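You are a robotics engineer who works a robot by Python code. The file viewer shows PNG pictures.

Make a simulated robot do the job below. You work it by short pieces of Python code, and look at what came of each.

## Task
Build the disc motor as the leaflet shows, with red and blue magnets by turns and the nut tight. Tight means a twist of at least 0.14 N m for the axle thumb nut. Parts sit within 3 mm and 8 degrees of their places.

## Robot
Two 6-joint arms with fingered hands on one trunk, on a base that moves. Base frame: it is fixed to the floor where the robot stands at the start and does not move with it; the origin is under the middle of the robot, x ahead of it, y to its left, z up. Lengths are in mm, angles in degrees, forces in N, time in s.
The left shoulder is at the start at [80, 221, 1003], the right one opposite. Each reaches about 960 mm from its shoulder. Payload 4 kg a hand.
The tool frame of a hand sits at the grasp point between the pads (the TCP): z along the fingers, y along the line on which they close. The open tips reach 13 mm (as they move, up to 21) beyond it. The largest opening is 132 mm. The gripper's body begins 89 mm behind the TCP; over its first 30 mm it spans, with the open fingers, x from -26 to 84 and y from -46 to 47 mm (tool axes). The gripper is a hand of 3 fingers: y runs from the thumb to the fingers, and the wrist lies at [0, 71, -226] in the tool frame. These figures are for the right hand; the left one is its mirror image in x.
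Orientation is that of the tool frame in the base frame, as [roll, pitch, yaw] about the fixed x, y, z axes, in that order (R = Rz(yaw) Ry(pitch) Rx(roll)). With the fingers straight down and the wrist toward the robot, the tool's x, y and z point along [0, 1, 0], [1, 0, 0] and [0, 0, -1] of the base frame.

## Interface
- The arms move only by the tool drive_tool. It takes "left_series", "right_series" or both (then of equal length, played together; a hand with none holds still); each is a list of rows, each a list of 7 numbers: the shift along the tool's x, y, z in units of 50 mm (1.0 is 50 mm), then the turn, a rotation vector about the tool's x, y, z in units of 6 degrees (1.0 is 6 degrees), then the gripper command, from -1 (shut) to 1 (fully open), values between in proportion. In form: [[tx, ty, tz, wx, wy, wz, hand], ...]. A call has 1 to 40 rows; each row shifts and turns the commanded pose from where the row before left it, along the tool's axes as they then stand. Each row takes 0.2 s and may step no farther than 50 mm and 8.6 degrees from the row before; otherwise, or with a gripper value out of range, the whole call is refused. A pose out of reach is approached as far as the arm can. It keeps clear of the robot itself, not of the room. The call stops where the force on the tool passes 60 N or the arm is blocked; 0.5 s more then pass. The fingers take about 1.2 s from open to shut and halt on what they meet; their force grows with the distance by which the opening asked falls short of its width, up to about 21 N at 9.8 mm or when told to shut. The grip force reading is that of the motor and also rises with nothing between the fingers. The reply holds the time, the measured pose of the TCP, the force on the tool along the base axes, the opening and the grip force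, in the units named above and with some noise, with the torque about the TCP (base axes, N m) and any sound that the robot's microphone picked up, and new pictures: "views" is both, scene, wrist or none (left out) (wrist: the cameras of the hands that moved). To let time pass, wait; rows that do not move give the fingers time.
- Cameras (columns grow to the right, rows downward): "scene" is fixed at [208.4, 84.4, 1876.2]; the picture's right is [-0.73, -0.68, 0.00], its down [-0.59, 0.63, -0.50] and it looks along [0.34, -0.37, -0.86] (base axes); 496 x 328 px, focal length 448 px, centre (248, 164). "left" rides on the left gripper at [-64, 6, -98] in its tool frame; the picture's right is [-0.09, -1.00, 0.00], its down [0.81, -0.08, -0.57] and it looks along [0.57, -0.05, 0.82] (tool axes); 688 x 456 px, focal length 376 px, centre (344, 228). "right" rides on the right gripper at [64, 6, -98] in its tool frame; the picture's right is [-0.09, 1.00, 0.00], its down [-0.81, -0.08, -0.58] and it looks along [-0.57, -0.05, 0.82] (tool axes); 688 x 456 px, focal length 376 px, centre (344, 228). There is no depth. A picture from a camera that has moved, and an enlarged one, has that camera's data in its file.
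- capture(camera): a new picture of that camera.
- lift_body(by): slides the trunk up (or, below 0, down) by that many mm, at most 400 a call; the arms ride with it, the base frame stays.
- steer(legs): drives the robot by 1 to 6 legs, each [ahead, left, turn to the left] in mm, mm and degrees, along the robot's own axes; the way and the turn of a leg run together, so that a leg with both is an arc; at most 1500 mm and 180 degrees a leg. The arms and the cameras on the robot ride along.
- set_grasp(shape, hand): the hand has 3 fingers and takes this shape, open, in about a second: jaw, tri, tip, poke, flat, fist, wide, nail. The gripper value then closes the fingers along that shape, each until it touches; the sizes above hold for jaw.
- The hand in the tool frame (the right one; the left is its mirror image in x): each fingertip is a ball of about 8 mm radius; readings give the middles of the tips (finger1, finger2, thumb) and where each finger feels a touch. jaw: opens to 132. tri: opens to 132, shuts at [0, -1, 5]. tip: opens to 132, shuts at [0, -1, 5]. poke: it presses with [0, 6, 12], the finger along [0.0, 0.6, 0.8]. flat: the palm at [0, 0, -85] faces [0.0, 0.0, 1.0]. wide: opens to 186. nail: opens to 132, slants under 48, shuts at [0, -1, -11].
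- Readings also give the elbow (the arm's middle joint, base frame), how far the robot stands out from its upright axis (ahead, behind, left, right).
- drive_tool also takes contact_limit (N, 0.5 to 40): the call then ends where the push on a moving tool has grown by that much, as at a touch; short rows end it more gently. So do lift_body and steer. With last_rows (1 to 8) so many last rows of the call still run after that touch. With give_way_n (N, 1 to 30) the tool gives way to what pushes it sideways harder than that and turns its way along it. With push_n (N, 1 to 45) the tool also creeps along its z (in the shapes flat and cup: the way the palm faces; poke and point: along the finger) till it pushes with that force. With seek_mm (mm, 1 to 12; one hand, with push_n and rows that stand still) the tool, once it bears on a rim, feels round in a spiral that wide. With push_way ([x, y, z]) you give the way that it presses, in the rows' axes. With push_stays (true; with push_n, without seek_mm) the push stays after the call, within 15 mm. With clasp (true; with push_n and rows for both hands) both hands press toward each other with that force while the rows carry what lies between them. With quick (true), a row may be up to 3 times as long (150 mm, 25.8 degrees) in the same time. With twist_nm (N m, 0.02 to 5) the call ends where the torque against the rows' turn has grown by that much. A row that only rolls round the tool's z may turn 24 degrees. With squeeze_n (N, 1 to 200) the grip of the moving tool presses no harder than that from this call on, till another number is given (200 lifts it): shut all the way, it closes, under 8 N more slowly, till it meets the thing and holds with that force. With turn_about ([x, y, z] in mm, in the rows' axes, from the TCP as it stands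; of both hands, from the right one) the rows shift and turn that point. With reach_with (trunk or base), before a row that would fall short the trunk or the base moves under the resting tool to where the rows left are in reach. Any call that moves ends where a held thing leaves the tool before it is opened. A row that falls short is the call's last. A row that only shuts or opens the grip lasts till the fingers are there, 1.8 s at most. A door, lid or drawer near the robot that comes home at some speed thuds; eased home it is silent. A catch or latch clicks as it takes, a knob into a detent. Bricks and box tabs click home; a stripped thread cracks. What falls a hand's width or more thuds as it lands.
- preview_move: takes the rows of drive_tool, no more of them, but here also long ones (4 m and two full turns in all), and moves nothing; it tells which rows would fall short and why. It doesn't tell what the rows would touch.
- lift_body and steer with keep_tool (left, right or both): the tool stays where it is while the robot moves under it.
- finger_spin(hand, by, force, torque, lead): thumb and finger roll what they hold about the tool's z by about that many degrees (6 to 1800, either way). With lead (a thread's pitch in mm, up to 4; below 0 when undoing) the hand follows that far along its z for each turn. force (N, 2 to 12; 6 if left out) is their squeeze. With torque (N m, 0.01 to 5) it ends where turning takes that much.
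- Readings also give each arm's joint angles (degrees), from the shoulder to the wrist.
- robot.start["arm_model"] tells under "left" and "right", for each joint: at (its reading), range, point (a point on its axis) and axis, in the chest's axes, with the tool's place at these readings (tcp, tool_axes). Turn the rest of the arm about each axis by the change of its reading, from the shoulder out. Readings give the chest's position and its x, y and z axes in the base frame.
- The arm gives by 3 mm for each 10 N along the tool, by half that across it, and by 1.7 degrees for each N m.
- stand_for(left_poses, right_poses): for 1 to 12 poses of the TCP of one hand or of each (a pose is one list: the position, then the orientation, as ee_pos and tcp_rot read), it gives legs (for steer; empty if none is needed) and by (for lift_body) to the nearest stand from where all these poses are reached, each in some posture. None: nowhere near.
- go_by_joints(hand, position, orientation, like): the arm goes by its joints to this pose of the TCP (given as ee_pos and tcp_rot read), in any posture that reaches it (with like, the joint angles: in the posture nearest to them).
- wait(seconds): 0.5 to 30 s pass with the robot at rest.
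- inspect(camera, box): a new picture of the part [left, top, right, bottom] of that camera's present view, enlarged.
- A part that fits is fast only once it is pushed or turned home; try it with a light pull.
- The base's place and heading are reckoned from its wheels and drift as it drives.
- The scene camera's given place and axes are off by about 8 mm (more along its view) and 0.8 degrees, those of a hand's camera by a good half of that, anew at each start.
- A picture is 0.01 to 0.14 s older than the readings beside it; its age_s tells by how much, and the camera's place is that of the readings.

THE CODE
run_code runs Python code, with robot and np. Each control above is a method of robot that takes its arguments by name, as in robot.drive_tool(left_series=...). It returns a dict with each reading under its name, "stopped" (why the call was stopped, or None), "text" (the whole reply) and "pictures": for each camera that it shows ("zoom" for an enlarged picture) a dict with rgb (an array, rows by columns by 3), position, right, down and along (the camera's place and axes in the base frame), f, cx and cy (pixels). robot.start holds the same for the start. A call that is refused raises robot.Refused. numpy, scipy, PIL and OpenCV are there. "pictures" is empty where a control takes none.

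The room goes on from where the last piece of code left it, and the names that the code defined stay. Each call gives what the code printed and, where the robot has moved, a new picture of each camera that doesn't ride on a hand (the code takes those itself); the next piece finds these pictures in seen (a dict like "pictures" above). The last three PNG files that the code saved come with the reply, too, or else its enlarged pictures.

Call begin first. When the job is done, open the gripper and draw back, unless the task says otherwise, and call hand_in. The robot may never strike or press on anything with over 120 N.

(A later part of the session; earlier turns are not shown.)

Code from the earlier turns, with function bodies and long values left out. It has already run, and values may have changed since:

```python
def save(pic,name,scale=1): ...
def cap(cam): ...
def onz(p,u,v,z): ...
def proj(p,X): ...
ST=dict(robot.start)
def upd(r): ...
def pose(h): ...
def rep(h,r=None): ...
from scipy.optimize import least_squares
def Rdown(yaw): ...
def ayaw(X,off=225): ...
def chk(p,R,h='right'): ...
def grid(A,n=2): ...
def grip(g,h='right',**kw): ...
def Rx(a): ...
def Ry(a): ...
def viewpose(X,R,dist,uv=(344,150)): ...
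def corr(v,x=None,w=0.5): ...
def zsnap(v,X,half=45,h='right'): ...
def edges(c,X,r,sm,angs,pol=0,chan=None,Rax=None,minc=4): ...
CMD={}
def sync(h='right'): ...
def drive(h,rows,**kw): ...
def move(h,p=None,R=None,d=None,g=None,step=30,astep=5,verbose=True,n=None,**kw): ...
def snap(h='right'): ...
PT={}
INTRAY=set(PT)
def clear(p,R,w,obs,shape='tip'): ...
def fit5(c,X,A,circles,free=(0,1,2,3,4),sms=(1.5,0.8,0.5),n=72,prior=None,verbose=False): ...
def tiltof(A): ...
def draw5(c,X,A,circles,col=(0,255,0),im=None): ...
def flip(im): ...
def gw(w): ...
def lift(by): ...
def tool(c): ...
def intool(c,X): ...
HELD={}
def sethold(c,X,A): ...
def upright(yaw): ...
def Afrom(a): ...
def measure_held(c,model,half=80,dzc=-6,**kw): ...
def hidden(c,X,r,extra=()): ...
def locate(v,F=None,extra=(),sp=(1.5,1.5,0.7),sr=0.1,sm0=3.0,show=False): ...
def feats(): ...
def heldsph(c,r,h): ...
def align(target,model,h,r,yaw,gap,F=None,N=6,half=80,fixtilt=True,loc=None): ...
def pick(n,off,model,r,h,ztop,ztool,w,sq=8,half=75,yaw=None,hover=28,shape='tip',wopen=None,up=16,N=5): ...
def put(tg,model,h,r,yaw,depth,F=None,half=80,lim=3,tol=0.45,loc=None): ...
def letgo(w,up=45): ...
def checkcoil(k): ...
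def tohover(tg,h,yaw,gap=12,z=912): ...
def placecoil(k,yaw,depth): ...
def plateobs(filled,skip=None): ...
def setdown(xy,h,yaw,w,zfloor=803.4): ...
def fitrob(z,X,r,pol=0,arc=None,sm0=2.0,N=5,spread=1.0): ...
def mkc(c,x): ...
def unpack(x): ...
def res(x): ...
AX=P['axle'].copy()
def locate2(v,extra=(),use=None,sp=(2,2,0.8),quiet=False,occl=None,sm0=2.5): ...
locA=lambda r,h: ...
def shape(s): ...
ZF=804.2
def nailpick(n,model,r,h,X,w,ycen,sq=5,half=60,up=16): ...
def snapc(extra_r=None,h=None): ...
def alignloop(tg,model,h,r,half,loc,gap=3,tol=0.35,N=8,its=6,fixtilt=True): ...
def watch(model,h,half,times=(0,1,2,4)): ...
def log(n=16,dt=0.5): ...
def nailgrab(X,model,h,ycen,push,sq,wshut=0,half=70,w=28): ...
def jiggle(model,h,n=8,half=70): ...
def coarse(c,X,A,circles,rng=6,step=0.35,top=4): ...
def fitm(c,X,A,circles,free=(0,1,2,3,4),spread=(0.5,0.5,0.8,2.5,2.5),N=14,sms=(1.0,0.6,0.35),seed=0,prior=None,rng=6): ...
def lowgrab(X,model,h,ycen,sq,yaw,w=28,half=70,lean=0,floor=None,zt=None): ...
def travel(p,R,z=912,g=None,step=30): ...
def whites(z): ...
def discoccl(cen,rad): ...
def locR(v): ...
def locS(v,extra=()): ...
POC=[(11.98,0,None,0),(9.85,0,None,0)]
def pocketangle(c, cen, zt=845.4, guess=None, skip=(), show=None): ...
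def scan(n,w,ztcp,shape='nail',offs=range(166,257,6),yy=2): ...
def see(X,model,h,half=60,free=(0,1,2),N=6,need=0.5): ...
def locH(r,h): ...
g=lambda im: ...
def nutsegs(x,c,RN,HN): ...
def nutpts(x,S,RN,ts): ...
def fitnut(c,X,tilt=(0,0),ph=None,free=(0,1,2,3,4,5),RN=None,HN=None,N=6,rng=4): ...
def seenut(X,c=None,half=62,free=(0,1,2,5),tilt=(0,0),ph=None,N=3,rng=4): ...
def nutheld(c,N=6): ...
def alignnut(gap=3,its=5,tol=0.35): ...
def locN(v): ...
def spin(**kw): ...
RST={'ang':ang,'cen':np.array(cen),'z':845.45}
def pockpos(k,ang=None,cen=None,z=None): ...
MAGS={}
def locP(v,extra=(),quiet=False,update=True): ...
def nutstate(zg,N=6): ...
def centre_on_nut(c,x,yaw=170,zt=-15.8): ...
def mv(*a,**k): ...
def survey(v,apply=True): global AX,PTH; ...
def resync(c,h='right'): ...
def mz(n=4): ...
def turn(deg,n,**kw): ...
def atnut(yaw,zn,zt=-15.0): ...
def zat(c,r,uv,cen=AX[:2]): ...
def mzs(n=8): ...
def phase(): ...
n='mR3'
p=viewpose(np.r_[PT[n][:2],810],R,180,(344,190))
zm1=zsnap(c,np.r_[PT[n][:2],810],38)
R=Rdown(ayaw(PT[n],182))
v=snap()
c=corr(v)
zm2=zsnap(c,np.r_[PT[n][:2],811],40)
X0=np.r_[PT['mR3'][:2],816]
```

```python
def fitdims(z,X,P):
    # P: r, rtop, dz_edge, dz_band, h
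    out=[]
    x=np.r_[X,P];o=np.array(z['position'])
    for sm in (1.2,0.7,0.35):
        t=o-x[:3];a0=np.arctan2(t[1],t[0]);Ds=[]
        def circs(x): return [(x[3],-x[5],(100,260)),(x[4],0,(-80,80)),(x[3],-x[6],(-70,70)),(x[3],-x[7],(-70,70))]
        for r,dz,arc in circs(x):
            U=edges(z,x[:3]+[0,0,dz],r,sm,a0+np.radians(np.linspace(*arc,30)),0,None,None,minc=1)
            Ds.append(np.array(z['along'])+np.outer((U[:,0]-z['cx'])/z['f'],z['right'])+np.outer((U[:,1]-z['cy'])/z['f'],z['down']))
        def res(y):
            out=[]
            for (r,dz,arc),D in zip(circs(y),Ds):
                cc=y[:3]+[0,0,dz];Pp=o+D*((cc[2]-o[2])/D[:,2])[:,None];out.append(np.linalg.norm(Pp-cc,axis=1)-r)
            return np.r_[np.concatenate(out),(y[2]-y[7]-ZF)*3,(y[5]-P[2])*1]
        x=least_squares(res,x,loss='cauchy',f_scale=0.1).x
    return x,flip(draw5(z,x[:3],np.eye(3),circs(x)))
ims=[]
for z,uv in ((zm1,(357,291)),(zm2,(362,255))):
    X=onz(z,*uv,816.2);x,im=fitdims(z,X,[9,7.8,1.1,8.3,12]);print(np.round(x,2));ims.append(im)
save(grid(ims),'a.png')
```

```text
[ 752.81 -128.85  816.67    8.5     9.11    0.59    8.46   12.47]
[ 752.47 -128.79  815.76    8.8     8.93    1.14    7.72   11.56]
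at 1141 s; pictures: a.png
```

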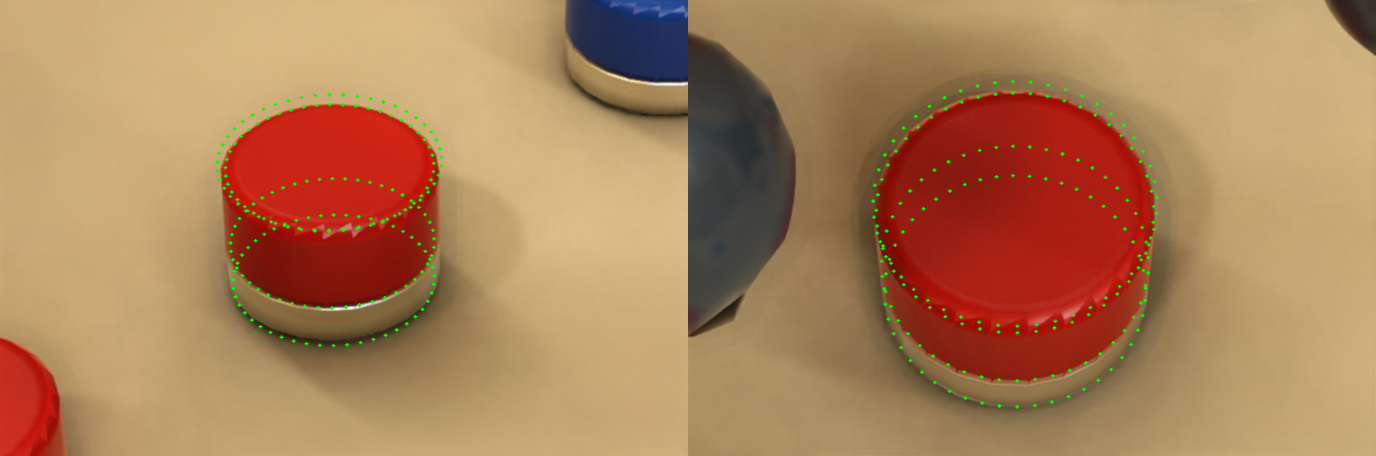

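```python
def fitdims(z,X,P):
    x=np.r_[X,P];o=np.array(z['position'])
    def circs(x): return [(x[3]-0.0,-1.0,(85,275)),(x[3],-x[4],(-80,80)),(x[3],-x[5],(-70,70))]
    for sm in (1.0,0.6,0.35):
        t=o-x[:3];a0=np.arctan2(t[1],t[0]);Ds=[]
        for r,dz,arc in circs(x):
            U=edges(z,x[:3]+[0,0,dz],r,sm,a0+np.radians(np.linspace(*arc,40)),0,None,None,minc=1)
            Ds.append(np.array(z['along'])+np.outer((U[:,0]-z['cx'])/z['f'],z['right'])+np.outer((U[:,1]-z['cy'])/z['f'],z['down']))
        def res(y):
            out=[]
            for (r,dz,arc),D in zip(circs(y),Ds):
                cc=y[:3]+[0,0,dz];Pp=o+D*((cc[2]-o[2])/D[:,2])[:,None];out.append(np.linalg.norm(Pp-cc,axis=1)-r)
            return np.r_[np.concatenate(out),(y[2]-y[5]-ZF)*3]
        s=least_squares(res,x,loss='cauchy',f_scale=0.1);x=s.x
    print(np.round(np.percentile(abs(s.fun),[50,90]),2))
    return x,flip(draw5(z,x[:3],np.eye(3),circs(x)))
ims=[]
for z,uv in ((zm1,(357,291)),(zm2,(362,255))):
    X=onz(z,*uv,815.2);x,im=fitdims(z,X,[8.9,7.9,11.4]);print(np.round(x,2));ims.append(im)
save(grid(ims),'a.png')
```

```text
[0.04 0.12]
[ 753.78 -128.42  816.04    8.84    8.42   11.84]
[0.05 0.23]
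[ 752.58 -128.78  815.31    8.88    7.31   11.11]
at 1141 s; pictures: a.png
```

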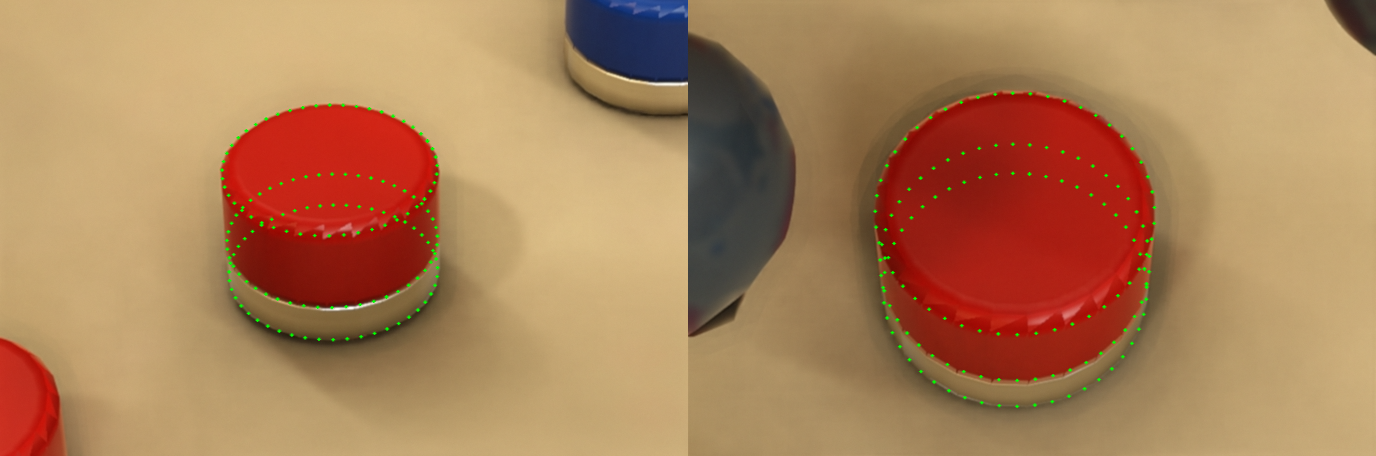

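```python
MAG=[(8.87,-1.2,(90,270),0),(8.87,-8.1,(-80,80),0),(8.87,-11.8,(-65,65),0)];HM=11.8
def maggrab(n,yaw,w=27,ycen=2.5,sq=4,up=0.5,lean=0):
    R=Rdown(yaw)@Rx(lean);X=np.r_[PT[n][:2],ZF+HM]
    c,X,t,im=see(X,MAG,HM,55,free=(0,1),N=4);resync(c);pt,Rt=tool(c)
    d=X-[0,0,HM]-(pt+R@[0,ycen,-2])
    mv(CMD['right'][0]+d+[0,0,HM+2],R,g=gw(w),step=10)
    c,X,t,im=see(X,MAG,HM,55,free=(0,1),N=4);pt,Rt=tool(c);d=X-[0,0,HM]-(pt+Rt@[0,ycen,-2])
    if np.linalg.norm(d[:2])>3: save(grid([flip(c['rgb']),im]),'a.png');raise Exception('unsure')
    mv(d=np.r_[d[:2]*0.8,0])
    r=move('right',d=[0,0,d[2]+2.5],step=3,contact_limit=2,verbose=False)
    if r['stopped']: print(r.get('right_touch'));save(flip(cap('right')['rgb']),'a.png');raise Exception('early touch')
    r=move('right',d=[0,0,-4.5],step=0.75,contact_limit=1.2);print(r.get('right_touch'))
    c,X,t,im=see(X,MAG,HM,55,N=2)
    return c,X,t,im
c,X,t,im=maggrab('mR3',184.6)
save(grid([flip(c['rgb']),im]),'a.png')
```

```text
seen [ 752.58 -128.81  816.  ] [(-0.21, 10), (-0.03, 25), (-0.03, 17)] in tool [-0.18  2.77 14.3 ]
Traceback (most recent call last):
  File "code136", line 16, in <module>
    c,X,t,im=maggrab('mR3',184.6)
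             ~~~~~~~^^^^^^^^^^^^^
  File "code136", line 5, in maggrab
    c,X,t,im=see(X,MAG,HM,55,free=(0,1),N=4);resync(c);pt,Rt=tool(c)
             ~~~^^^^^^^^^^^^^^^^^^^^^^^^^^^^
  File "code104", line 5, in see
    if q[0] is None or q[0][1]<need*m: save(grid([flip(c['rgb']),im]),'a.png');raise Exception('poor fit')
                                                                               ^^^^^^^^^^^^^^^^^^^^^^^^^^^
Exception: poor fit
at 1141 s; pictures: scene, a.png
```

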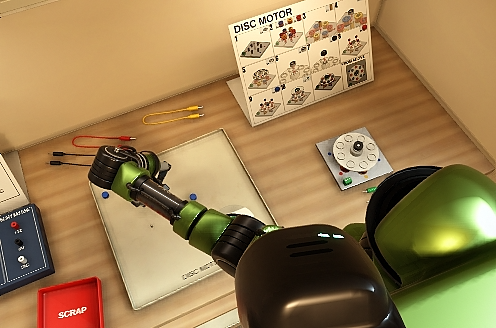

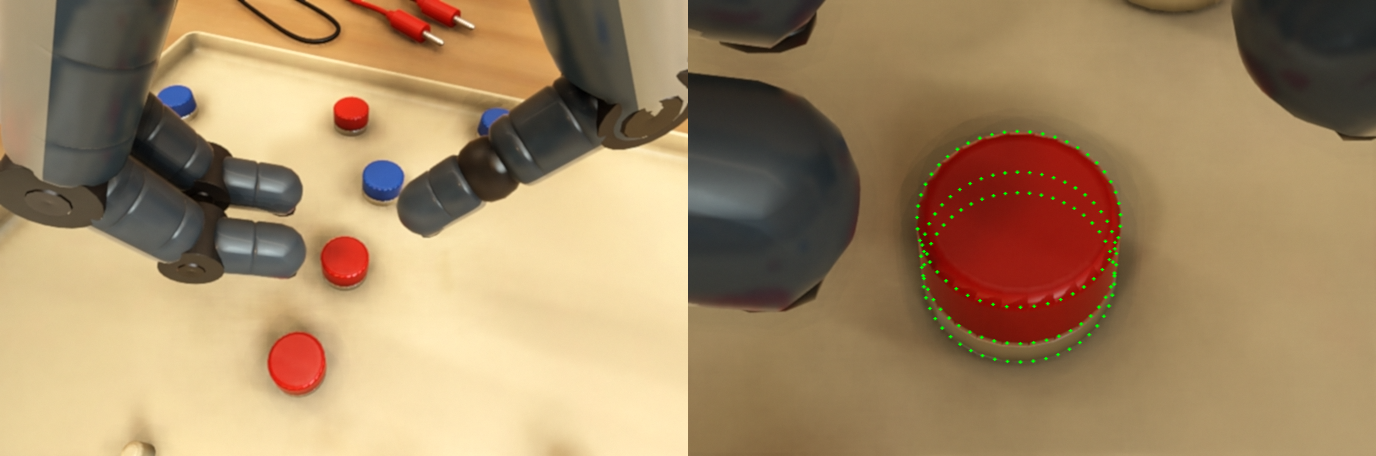

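```python
MAG=[(8.87,-1.4,(90,270),0),(8.87,-7.8,(-80,80),0),(8.87,-11.5,(-65,65),0)];HM=11.5
def seem(X,free=(0,1,2),N=4,half=55):
    v=snap();c=corr(v);z=zsnap(c,X-[0,0,4],half)
    X1,A,q=fitm(z,X,np.eye(3),MAG,free=free,N=N,sms=(1.2,0.7,0.35),prior=[0,0,0.5,0,0]);t=intool(c,X1);print('seen',X1,q,'in tool',t)
    im=flip(draw5(z,X1,A,MAG))
    if sum(k[1] for k in q if k)<36: save(grid([flip(c['rgb']),im]),'a.png');raise Exception('poor fit')
    return c,X1,t,im
def maggrab(n,yaw,w=27,ycen=2.5,lean=0):
    R=Rdown(yaw)@Rx(lean);X=np.r_[PT[n][:2],ZF+HM]
    c,X,t,im=seem(X,(0,1));resync(c);pt,Rt=tool(c)
    d=X-[0,0,HM]-(pt+R@[0,ycen,-2])
    mv(CMD['right'][0]+d+[0,0,HM+2],R,g=gw(w),step=10)
    c,X,t,im=seem(X,(0,1));pt,Rt=tool(c);d=X-[0,0,HM]-(pt+Rt@[0,ycen,-2])
    if np.linalg.norm(d[:2])>3: save(grid([flip(c['rgb']),im]),'a.png');raise Exception('unsure')
    mv(d=np.r_[d[:2]*0.8,0])
    r=move('right',d=[0,0,d[2]+2.5],step=3,contact_limit=2,verbose=False)
    if r['stopped']: print(r.get('right_touch'));save(flip(cap('right')['rgb']),'a.png');raise Exception('early touch')
    r=move('right',d=[0,0,-4.5],step=0.75,contact_limit=1.2);print(r.get('right_touch'))
    c,X,t,im=seem(X,N=2)
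    return c,X,t,im
c,X,t,im=maggrab('mR3',184.6)
save(grid([flip(c['rgb']),im]),'a.png');print(ST['right_fingertips'])
```

```text
seen [ 752.59 -128.84  815.7 ] [(-0.01, 30), (0.01, 24), (-0.02, 18)] in tool [-0.24  2.73 14.6 ]
seen [ 753.69 -129.13  815.7 ] [(0.03, 29), (0.05, 20), (-0.2, 9)] in tool [0.12 3.17 0.12]
right pos [ 755.1 -129.   802.4] rot [ 180.     0.  -175.4] F [-0.2 -0.3 -0.7] M [0.03 0.03 0.  ] w 28.1 gf 0.0 stop stopped in row 6 (right hand): the force on the tool changed by as much as was asked; the commanded pose now lies on the row's line, as far along as the tool got t 1146.8
None
seen [ 752.89 -128.7   817.47] [(-0.01, 28), (0.01, 19), (0.02, 12)] in tool [  0.79   1.99 -13.92]
[[11.0, 21.4, -11.1], [-11.9, 22.4, -10.6], [0.3, -22.5, -11.8]]
at 1147 s; pictures: scene, a.png
```

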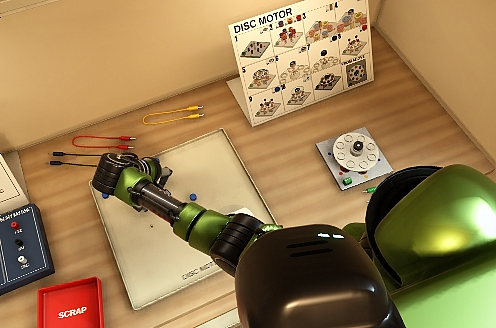

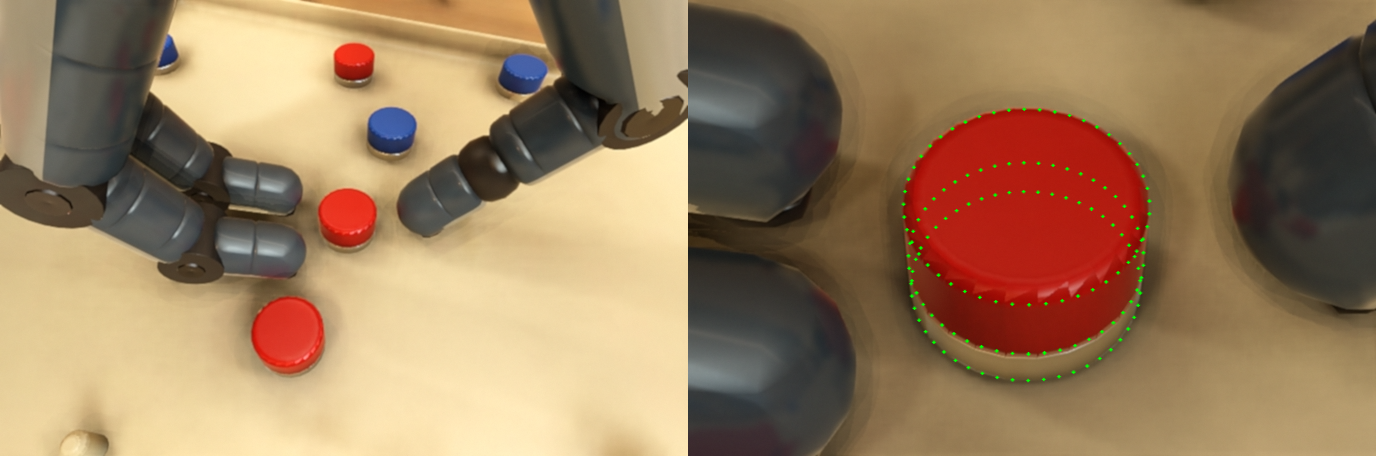

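```python
def magclose(t,sq=4):
    rr=grip(-1,squeeze_n=sq);rep('right',rr);print(ST['right_fingertips'],rr.get('right_touch'))
    rr=move('right',d=[0,0,16],step=4);print(rr.get('right_touch'))
    HELD['X']=np.array([0.3,t[1]+0.5,t[2]]);HELD['a']=pose('right')[1].T@[0,0,1.]
    v=snap();c=corr(v);resync(c);X,A,im2=measure_held(c,MAG,half=55,dzc=-4,N=8)
    save(grid([flip(c['rgb']),im2]),'a.png');return c
c=magclose(t)
```

```text
right pos [ 754.  -130.6  803.1] rot [ 180.     0.  -175.4] F [ 0.   0.5 -0.2] M [0.   0.02 0.05] w 10.3 gf 3.1 stop None t 1148.8
[[11.9, 13.0, -11.7], [-12.0, 14.4, -10.9], [0.0, -13.6, -11.2]] [[7.6, 8.1, -8.4], [-6.9, 9.1, -7.2], [-0.6, -6.1, -12.2]]
right pos [ 754.5 -130.6  818.6] rot [ 180.     0.  -175.4] F [ 0.2  0.4 -0.3] M [-0.02 -0.03  0.01] w 10.2 gf 3.8 stop None t 1149.9
[[6.4, 8.1, -8.5], [-7.0, 9.4, -8.4], [1.0, -5.7, -12.0]]
fit [(-0.0, 25), (-0.0, 14), (0.01, 15)] tilt [-0.68  2.91]
held at [  0.79   3.63 -14.35] tilt in tool [0.43 2.92]
at 1150 s; pictures: scene, a.png
```

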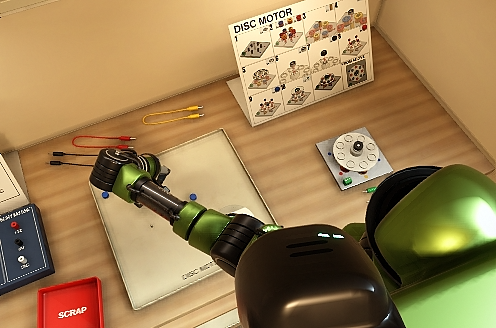

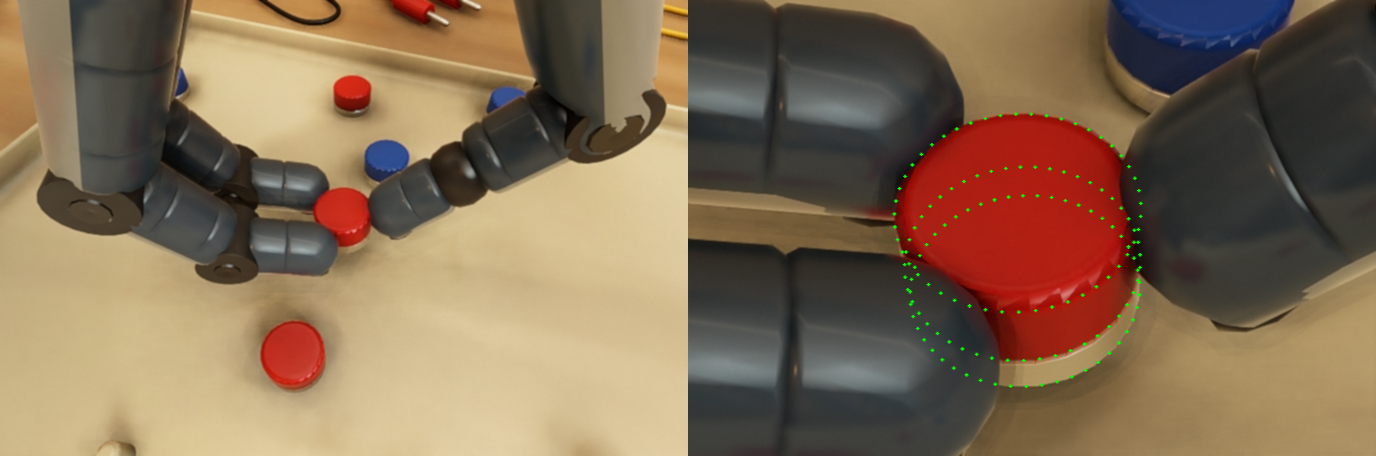

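```python
INTRAY.discard('mR3')
upd(robot.wait(seconds=2));c=corr(snap());X,A,im=measure_held(c,MAG,half=55,dzc=-4,N=6)
def motobs(mags):
    return [(AX,17,856.4,'hub'),(AX,11,859.5,'bear'),(AX,13,874.3,'nut')]+[(pockpos(k),9,853,'m%d'%k) for k in mags]
def pscan(k,mags,w=22,yaws=range(115,206,10)):
    s='k%d th %d:'%(k,(RST['ang']+45*k)%360)
    for y in yaws:
        R=Rdown(y);p=pockpos(k)+[0,0,-1.3]-R@[0.5,3.5,-2.85];cl=clear(p,R,w,motobs(mags),'nail');s+=' %d:%s'%(y,cl[0])+(cl[1] if cl[0]<3 else '')
    print(s)
for k in (1,3,5,7): pscan(k,[j for j in (1,3,5,7) if j!=k])
for k in (0,2,4,6): pscan(k,[j for j in range(8) if j!=k])
for k in range(8):
    print(k,[ (y,chk(pockpos(k),Rdown(y)) is not None) for y in (110,120,130,190,200,210,220)])
```

```text
fit [(-0.01, 24), (-0.03, 17), (0.01, 15)] tilt [-0.9   2.91]
held at [  0.78   3.63 -14.29] tilt in tool [0.65 2.94]
k1 th 62: 115:2.4hub 125:-2.7nut 135:-10.3nut 145:-10.3nut 155:-10.3nut 165:-10.3nut 175:-5.1nut 185:1.1hub 195:5.9 205:10.7
k3 th 152: 115:-1.6hub 125:2.5hub 135:5.7 145:8.5 155:11.6 165:14.8 175:14.9 185:10.9 195:6.3 205:1.6hub
k5 th 242: 115:-6.9nut 125:-9.8nut 135:-9.8nut 145:-9.8nut 155:-9.8nut 165:-9.8nut 175:-9.8nut 185:-9.8nut 195:-6.1hub 205:-2.4hub
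k7 th 332: 115:9.9 125:14.2 135:16.9 145:13.7 155:10.6 165:7.8 175:5.0 185:1.1hub 195:-3.3hub 205:-6.3hub
k0 th 17: 115:-10.3nut 125:-9.3nut 135:-1.8nut 145:0.2m7 155:-3.0m7 165:-5.0m7 175:-5.4m7 185:-4.9m1 195:-5.0m1 205:-4.2m1
k2 th 107: 115:-5.2m1 125:-5.4m3 135:-5.2m3 145:-3.5m3 155:-0.6m3 165:-0.2hub 175:-7.0nut 185:-10.3nut 195:-10.3nut 205:-10.3nut
k4 th 197: 115:-9.8nut 125:-9.8nut 135:-9.8nut 145:-6.9nut 155:-4.6m3 165:-3.8m3 175:-1.6m3 185:-3.7m3 195:-4.7m3 205:-5.2m3
k6 th 287: 115:-4.2m7 125:-2.8m7 135:-2.7m7 145:-4.2m7 155:-5.5hub 165:-9.8nut 175:-9.8nut 185:-9.8nut 195:-9.8nut 205:-9.8nut
0 [(110, True), (120, True), (130, True), (190, True), (200, True), (210, False), (220, False)]
1 [(110, True), (120, True), (130, True), (190, True), (200, True), (210, False), (220, False)]
2 [(110, True), (120, True), (130, True), (190, True), (200, True), (210, False), (220, False)]
3 [(110, True), (120, True), (130, True), (190, True), (200, True), (210, False), (220, False)]
4 [(110, True), (120, True), (130, True), (190, True), (200, False), (210, False), (220, False)]
5 [(110, True), (120, True), (130, True), (190, True), (200, False), (210, False), (220, False)]
6 [(110, True), (120, True), (130, True), (190, True), (200, True), (210, False), (220, False)]
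7 [(110, True), (120, True), (130, True), (190, True), (200, True), (210, False), (220, False)]
at 1153 s; pictures: scene, 2212_zoom.png
```

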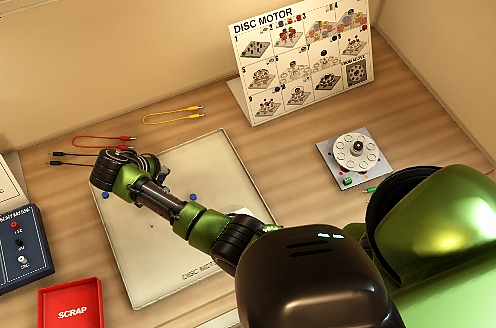

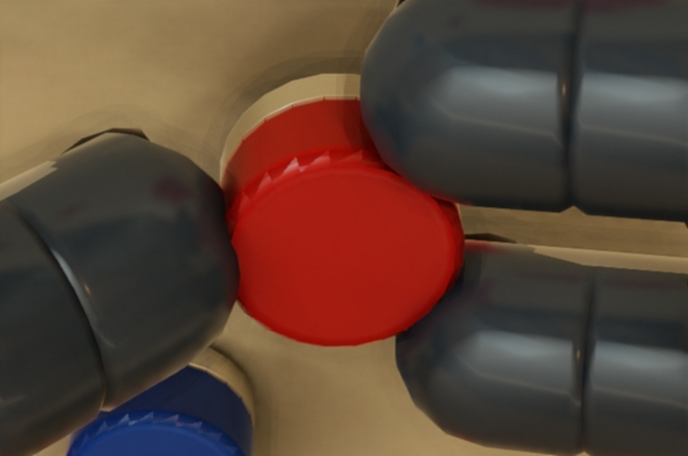

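```python
th=RST['ang']
for w in (10.3,15):
  for eng in (1.3,-1):
    s='w %s eng %s:'%(w,eng)
    for rel in range(0,360,5):
        R=Rdown(th+rel);p=pockpos(0)+[0,0,-eng]-R@[0.5,3.5,-2.85];cl=clear(p,R,w,motobs(range(1,8)),'nail')
        if cl[0]>-1: s+=' %d:%s%s'%(rel,cl[0],cl[1])
    print(s)
print(ST['right_fingertips'],ST['right_joint angles'])
```

```text
w 10.3 eng 1.3: 40:-0.4m1 45:0.8m1 50:2.1m1 55:2.6nut 60:-0.8nut 120:-0.5nut 125:2.8m7 130:1.4m7 135:0.2m7 140:-0.8m7 200:-0.8m1 205:-0.4m1 335:-0.8m7 340:-0.4m7
w 10.3 eng -1: 0:-0.8m7 25:-0.4m7 30:0.1m1 35:0.6m1 40:1.4m1 45:2.3m1 50:3.5m1 55:2.7nut 60:-0.7nut 120:-0.4nut 125:2.9nut 130:2.8m7 135:1.8m7 140:0.9m7 145:0.3m7 150:-0.1m7 155:-0.2m7 160:-0.5m1 165:-0.9m1 180:-0.8m1 185:-0.6m1 190:-0.2m1 195:0.5m1 200:1.3m1 205:1.6m1 210:0.7m1 215:-0.1m1 220:-0.6m1 325:-0.2m7 330:0.5m7 335:1.3m7 340:1.6m7 345:0.7m7 350:-0.1m7 355:-0.6m7
w 15 eng 1.3: 45:-0.2m1 50:1.3m1 55:2.4hub 60:-0.7nut 120:-0.5nut 125:2.1m7 130:0.5m7 135:-0.8m7
w 15 eng -1: 35:-0.6m1 40:0.2m1 45:1.2m1 50:2.6m1 55:2.9nut 60:-0.6nut 120:-0.4nut 125:3.1nut 130:1.9m7 135:0.7m7 140:-0.3m7 145:-0.9m7 190:-0.8m1 195:-0.3m1 200:0.6m1 205:1.0m1 210:-0.1m1 215:-0.7m1 325:-0.8m7 330:-0.3m7 335:0.6m7 340:1.0m7 345:-0.1m7 350:-0.7m7
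[[11.9, 13.0, -11.7], [-12.0, 14.4, -10.9], [0.0, -13.6, -11.2]] [-20.2, 31.9, 0.0, 59.8, -39.9, -94.5, -86.9]
at 1153 s; pictures: none, as the robot has not moved
```

```python
def tohover(k,yaw,zh=893):
    R=upright(yaw);P=pockpos(k);B=HELD['X']-HELD['a']*HM
    p=np.r_[P[:2],zh]-R@B
    travel(p,R,z=900,step=22)
    v=snap();c=corr(v);resync(c)
    X,A,im=measure_held(c,MAG,half=55,dzc=-4,N=4)
    c=locP(v,extra=heldsph(c,9,HM))
    save(grid([flip(c['rgb']),im]),'a.png');return v,c
v,c=tohover(3,170)
```

```text
right pos [ 393.  -569.2  888.1] rot [176.8  -0.7 170.4] F [-0.1  0.2 -0.4] M [ 0.   -0.01  0.  ] w 10.4 gf 4.0 stop None t 1161.6
fit [(0.01, 24), (-0.03, 11), (-0.0, 15)] tilt [-3.31  2.76]
held at [  0.73   3.55 -13.99] tilt in tool [4.36 5.27]
located by dot3 dot4 screw0 screw1 screw2 pock3 pock4 pock7 dx [-0.2   0.07  0.2  -0.01 -0.07  0.07] rotor 17.36 [0.32 0.47] res px 0.46
at 1162 s; pictures: scene, a.png
```

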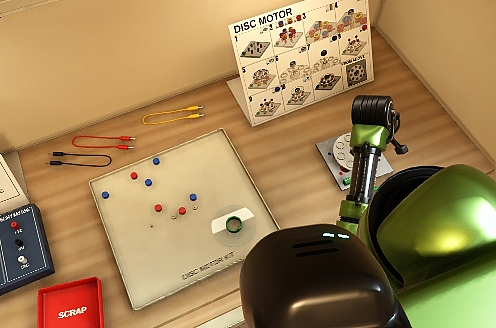

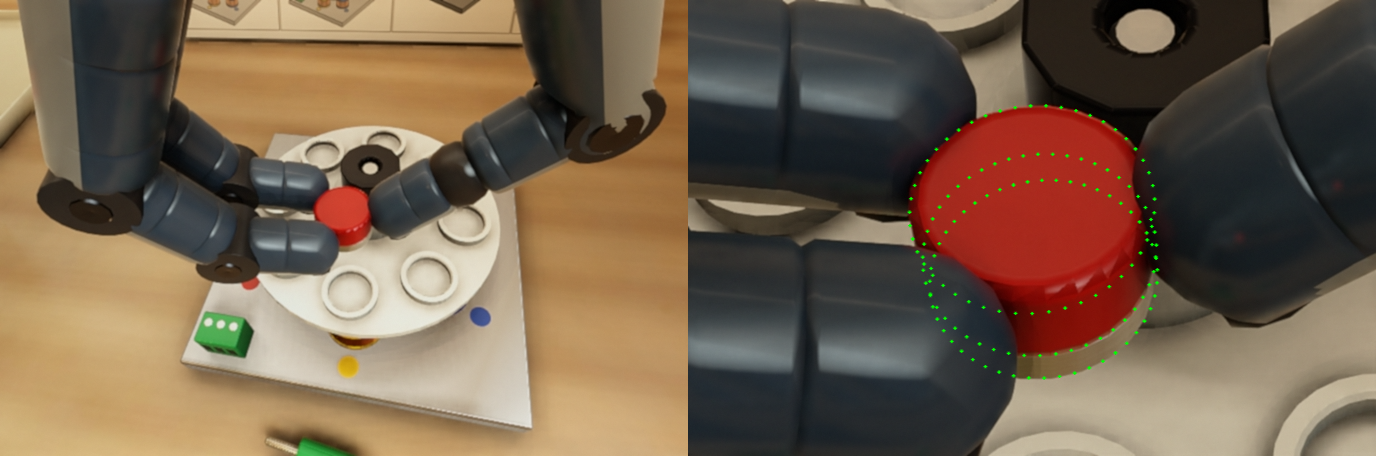

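```python
c=corr(snap());pt,Rt=tool(c);X0=pt+Rt@HELD['X'];z=zsnap(c,X0-[0,0,4],40)
out=[]
for a in ([0.01,0.05],[0.076,0.09],[0,0]):
    A0=Afrom(Rt@np.r_[a,-np.sqrt(1-np.sum(np.square(a)))])
    X,A,q=fit5(z,X0,A0,MAG,sms=(0.8,0.5,0.3));print(intool(c,X),np.degrees((Rt.T@A[:,2])[:2]),q,'bottom',intool(c,X-A[:,2]*HM));out.append(flip(draw5(z,X,A,MAG)))
save(grid([flip(z['rgb'])]+out),'a.png')
```

```text
[  0.87   3.52 -14.15] [4.44 4.66] [(0.02, 28), (0.0, 17), (-0.02, 18)] bottom [-0.03  2.59 -2.72]
[  0.82   3.42 -14.14] [4.19 3.78] [(0.01, 29), (-0.01, 17), (-0.01, 17)] bottom [-0.02  2.66 -2.69]
[  0.88   3.44 -14.24] [4.03 3.73] [(0.0, 28), (-0.01, 17), (-0.01, 18)] bottom [ 0.07  2.69 -2.79]
at 1163 s; pictures: scene, a.png
```

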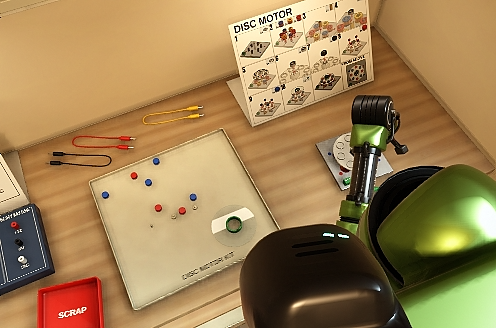

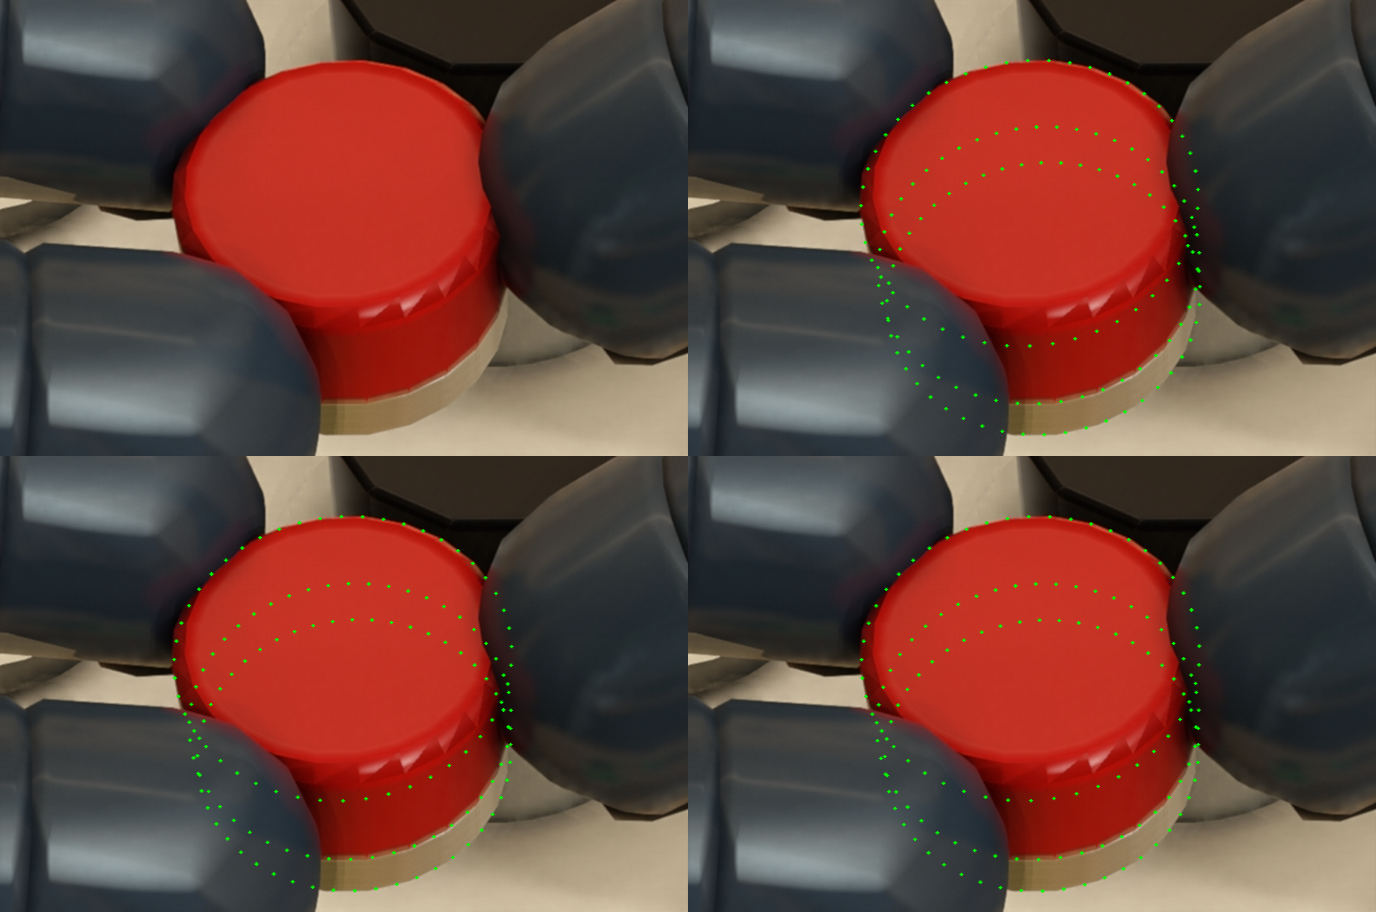

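```python
def magalign(k,gap=2.5,tol=0.3,its=6,fix=True):
    for it in range(its):
        v=snap();c0=corr(v);c=locP(v,extra=heldsph(c0,9,HM))
        X,A,im=measure_held(c,MAG,half=48,dzc=-5,N=4)
        B=X-A[:,2]*HM;tg=pockpos(k);e=B-tg;print('bottom - pocket',e)
        if c.get('n',0)<2 or np.linalg.norm(e[:2])>7:
            save(grid([flip(c['rgb']),im]),'b.png');raise Exception('target not confirmed')
        tl=np.degrees(np.arccos(A[2,2]))
        if np.linalg.norm(e[:2])<tol and e[2]<gap+1.5 and (tl<2.5 or not fix): break
        if it==its-1: break
        pt,Rt=tool(c);p0,R0=CMD['right']
        dR=Afrom(A[:,2]).T if fix and tl>1.5 else np.eye(3)
        Bn=pt+dR@(B-pt);d=tg+[0,0,gap]-Bn
        if e[2]>15: d[2]+=5
        if it>1: d[:2]*=0.75
        r=move('right',p0+d,dR@R0,step=6,verbose=False,**({'contact_limit':2} if e[2]<15 else {}))
        if r['stopped']: raise Exception('touch')
    z=zsnap(c,tg+[0,0,4],60);im=draw5(z,tg,np.eye(3),POC,(255,255,0));im=flip(draw5(z,X,A,MAG[2:],im=im))
    save(grid([flip(c['rgb']),im]),'b.png');return c,e
resync(c);sethold(c,X,A)
c,e=magalign(3)
```

```text
held at [  0.88   3.44 -14.24] tilt in tool [4.03 3.73]
located by dot3 dot4 screw0 screw1 screw2 pock3 pock4 pock7 dx [-0.25  0.    0.24 -0.01 -0.07  0.08] rotor 17.36 [0.33 0.46] res px 0.06
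fit [(0.0, 25), (-0.01, 13), (-0.01, 15)] tilt [-3.42  1.68]
held at [  0.82   3.46 -14.14] tilt in tool [4.21 4.19]
bottom - pocket [ 0.63 -0.74 46.09]
located by dot3 dot4 screw0 screw1 screw2 pock0 pock6 dx [-0.6   0.55  0.65  0.06 -0.17  0.04] rotor 17.38 [0.48 0.32] res px 0.31
fit [(-0.01, 22), (-0.02, 17), (0.0, 15)] tilt [0.96 0.46]
held at [  0.72   3.53 -13.95] tilt in tool [3.23 4.92]
bottom - pocket [-0.55 -0.2   6.56]
located by dot3 dot4 screw0 screw1 screw2 pock0 pock1 pock6 dx [-0.53 -0.46 -0.19 -0.   -0.02  0.02] rotor 17.36 [0.33 0.5 ] res px 0.36
fit [(-0.02, 22), (-0.0, 13), (0.0, 16)] tilt [ 3.87 -0.97]
held at [  0.56   3.5  -14.28] tilt in tool [0.24 4.06]
bottom - pocket [-0.58  0.57  3.35]
located by dot3 dot4 screw0 screw1 screw2 pock0 pock6 dx [ 0.02 -0.03  0.39  0.1  -0.03  0.02] rotor 17.38 [0.36 0.4 ] res px 0.17
fit [(0.0, 23), (-0.08, 15), (0.03, 13)] tilt [-1.03 -6.18]
held at [  0.46   2.61 -14.15] tilt in tool [ 0.32 -2.2 ]
bottom - pocket [ 0.46 -0.01  2.08]
located by dot3 dot4 screw0 screw1 screw2 pock0 pock6 dx [ 0.11  0.34 -0.56  0.04  0.02  0.1 ] rotor 17.41 [0.31 0.43] res px 0.1
fit [(-0.01, 23), (-0.06, 14), (0.04, 14)] tilt [-0.82  0.68]
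held at [  0.64   2.66 -14.02] tilt in tool [ 1.36 -1.77]
bottom - pocket [0.17 0.26 2.43]
located by dot3 dot4 screw0 screw1 screw2 pock0 pock6 dx [-0.7  -0.12  0.3  -0.01  0.06  0.11] rotor 17.39 [0.31 0.45] res px 0.05
fit [(0.0, 26), (-0.04, 13), (-0.01, 15)] tilt [-1.02  4.15]
held at [  0.88   3.08 -13.94] tilt in tool [2.15 1.68]
bottom - pocket [-0.49  0.08  2.97]
at 1170 s; pictures: scene, b.png
```

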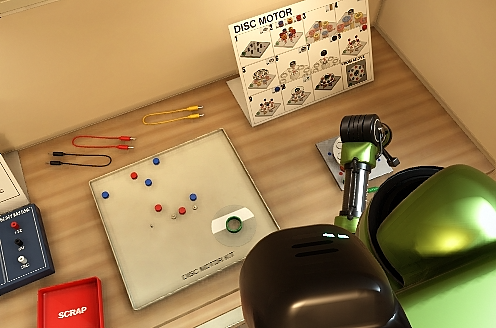

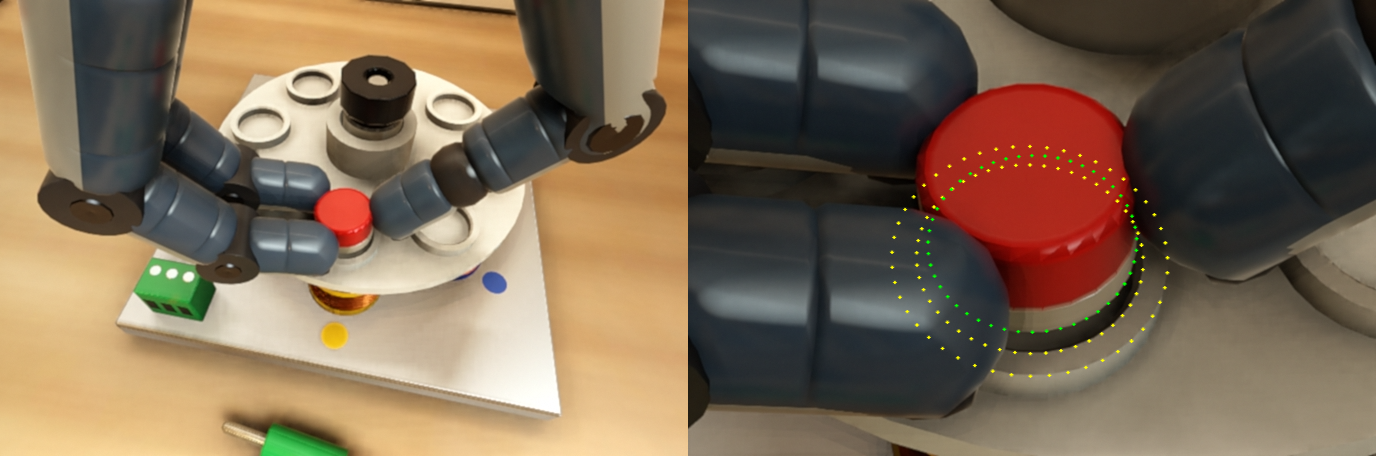

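```python
def maglook(k,name='b.png'):
    v=snap();c0=corr(v);c=locP(v,extra=heldsph(c0,9,HM))
    X,A,im=measure_held(c,MAG,half=48,dzc=-5,N=4);B=X-A[:,2]*HM;tg=pockpos(k);print('bottom - pocket',B-tg)
    z=zsnap(c,tg+[0,0,4],55)
    save(grid([flip(c['rgb']),flip(z['rgb'])]),name);return c,B-tg
r=move('right',d=[0.3,0,-5.5],step=0.75,contact_limit=1.2);print(r.get('right_touch'))
c,e=maglook(3)
```

```text
right pos [ 392.6 -568.   841.2] rot [-177.8   -0.4  170.2] F [-0.1  0.7  1. ] M [ 0.   -0.02 -0.01] w 9.7 gf 3.3 stop stopped in row 8 (right hand): the force on the tool changed by as much as was asked; the commanded pose now lies on the row's line, as far along as the tool got t 1172.7
[[6.9, 6.6, -8.3], [-8.1, 8.0, -6.4], [0.3, -7.3, -11.3]]
located by dot3 dot4 screw0 screw1 screw2 pock0 pock1 pock6 dx [2.02 0.03 1.65 0.13 1.27 0.27] rotor 18.61 [ 0.09 -0.21] res px 1.47
fit [(-0.03, 18), (-0.07, 12), (0.02, 15)] tilt [5.61 1.85]
held at [  2.34   2.96 -16.6 ] tilt in tool [-3.62  0.45]
bottom - pocket [-1.52  2.19  0.9 ]
at 1173 s; pictures: scene, b.png
```

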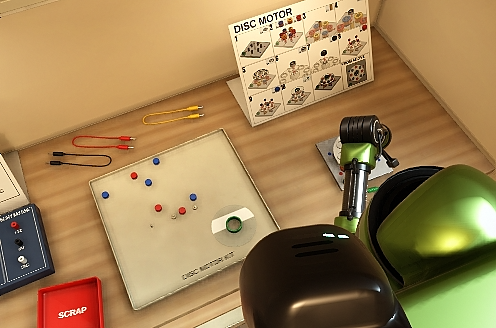

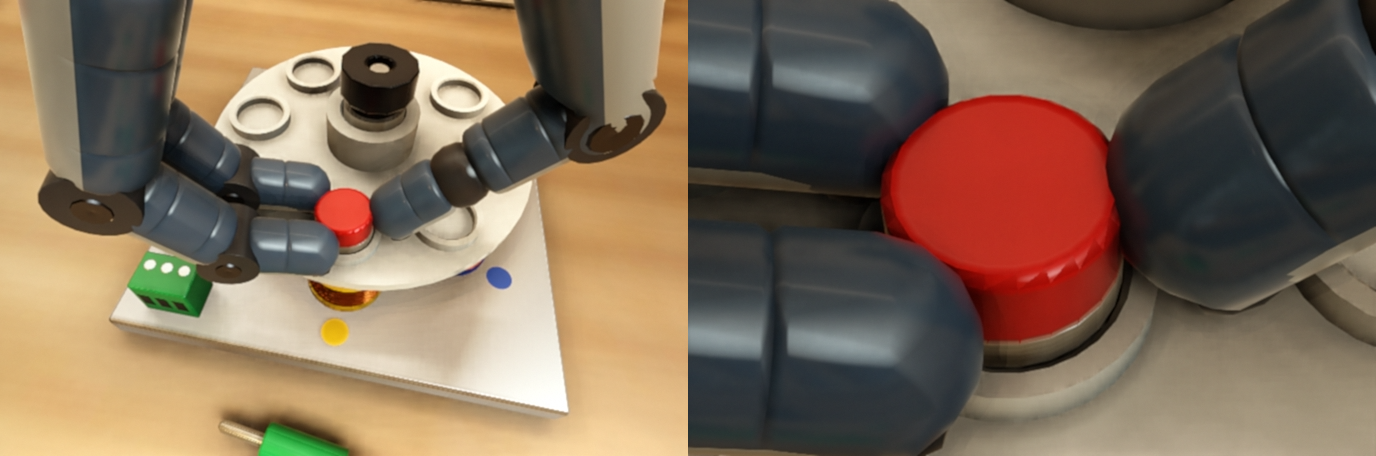

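```python
r=drive('right',[[0,0,0,0,0,0,gw(15)]]*2);rep('right',r);print(r.get('right_touch'),r.get('sound'),r['text'][-300:])
c=corr(snap());z=zsnap(c,pockpos(3)+[0,0,4],55);a=flip(z['rgb'])
save(grid([flip(c['rgb']),a]),'b.png')
```

```text
right pos [ 392.8 -567.5  841.3] rot [-177.8   -0.4  170.2] F [-0.7 -0.7  0.3] M [ 0.01  0.   -0.04] w 15.6 gf 0.1 stop None t 1174.2
[None, [-7.8, 10.2, -4.7], None] None , -30.0]
trunk travel left (down, up): [-625.0, 215.0]
robot x, y, heading: [143.8, 71.6, -10.2]
stands out: [481.0, 290.0, 753.0, 656.0]
chest position: [144.6, 72.2, 1372.8]
chest axes: [[0.9838, -0.1791, -0.0016], [0.1791, 0.9838, -0.0003], [0.0016, 0.0, 1.0]]
stops so far: 2, the hardest at 62 N
at 1175 s; pictures: scene, b.png
```

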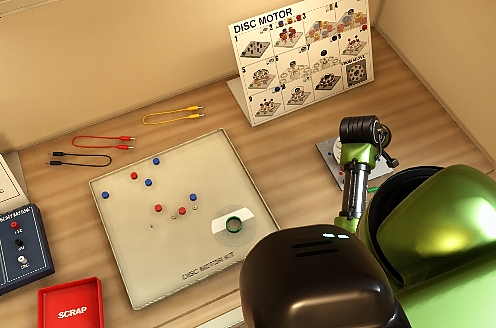

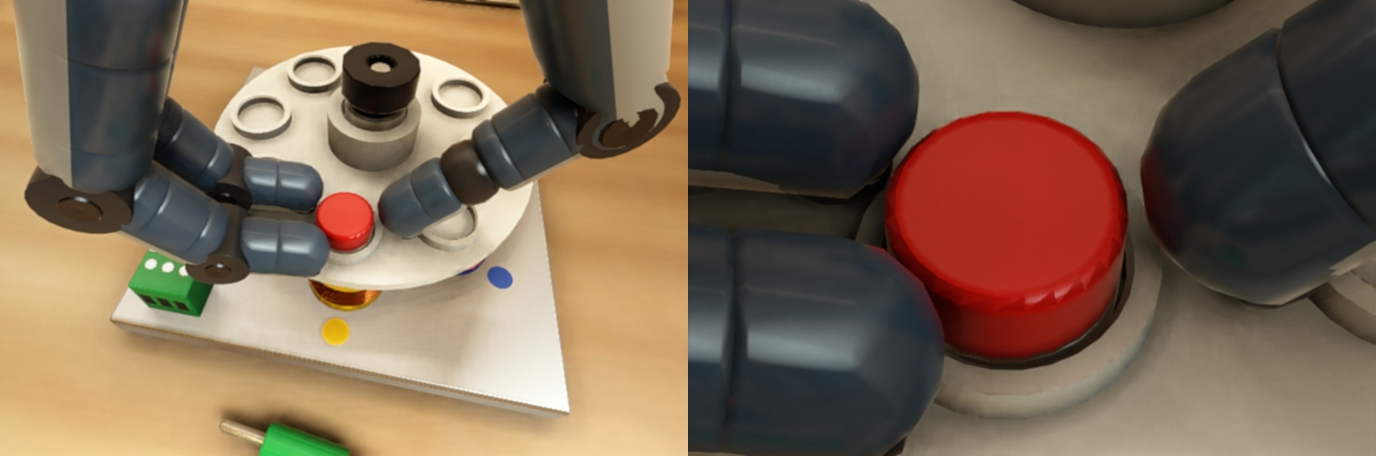

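```python
MAGS[3]='R'
sync('right');mv(d=[0,0,14],step=4);mv(d=[0,0,36],step=12,g=gw(27))
v=snap();c=locP(v)
MAGIN=[(8.87,-1.4,(90,270),0),(8.87,-7.8,(-80,80),0)]
def seat(c,k,half=45):
    P=pockpos(k);X0=P+[0,0,7.5];z=zsnap(c,P+[0,0,2],half)
    X,A,q=fitm(z,X0,np.eye(3),MAGIN,free=(0,1),N=3,rng=3);print('magnet',k,X-X0,q)
    im=draw5(z,X0,np.eye(3),MAGIN);im=draw5(z,P,np.eye(3),POC[:1],(255,255,0),im=im);return flip(im),flip(z['rgb'])
im,raw=seat(c,3)
save(grid([flip(c['rgb']),im,raw]),'b.png')
```

```text
located by dot3 dot4 screw0 screw1 screw2 pock0 pock3 pock4 pock7 dx [ 0.55 -0.11  0.09  0.05  0.13  0.11] rotor 17.13 [0.6  0.02] res px 3.45
magnet 3 [0.49 0.01 0.  ] [(0.05, 28), (0.17, 12)]
at 1177 s; pictures: scene, b.png
```

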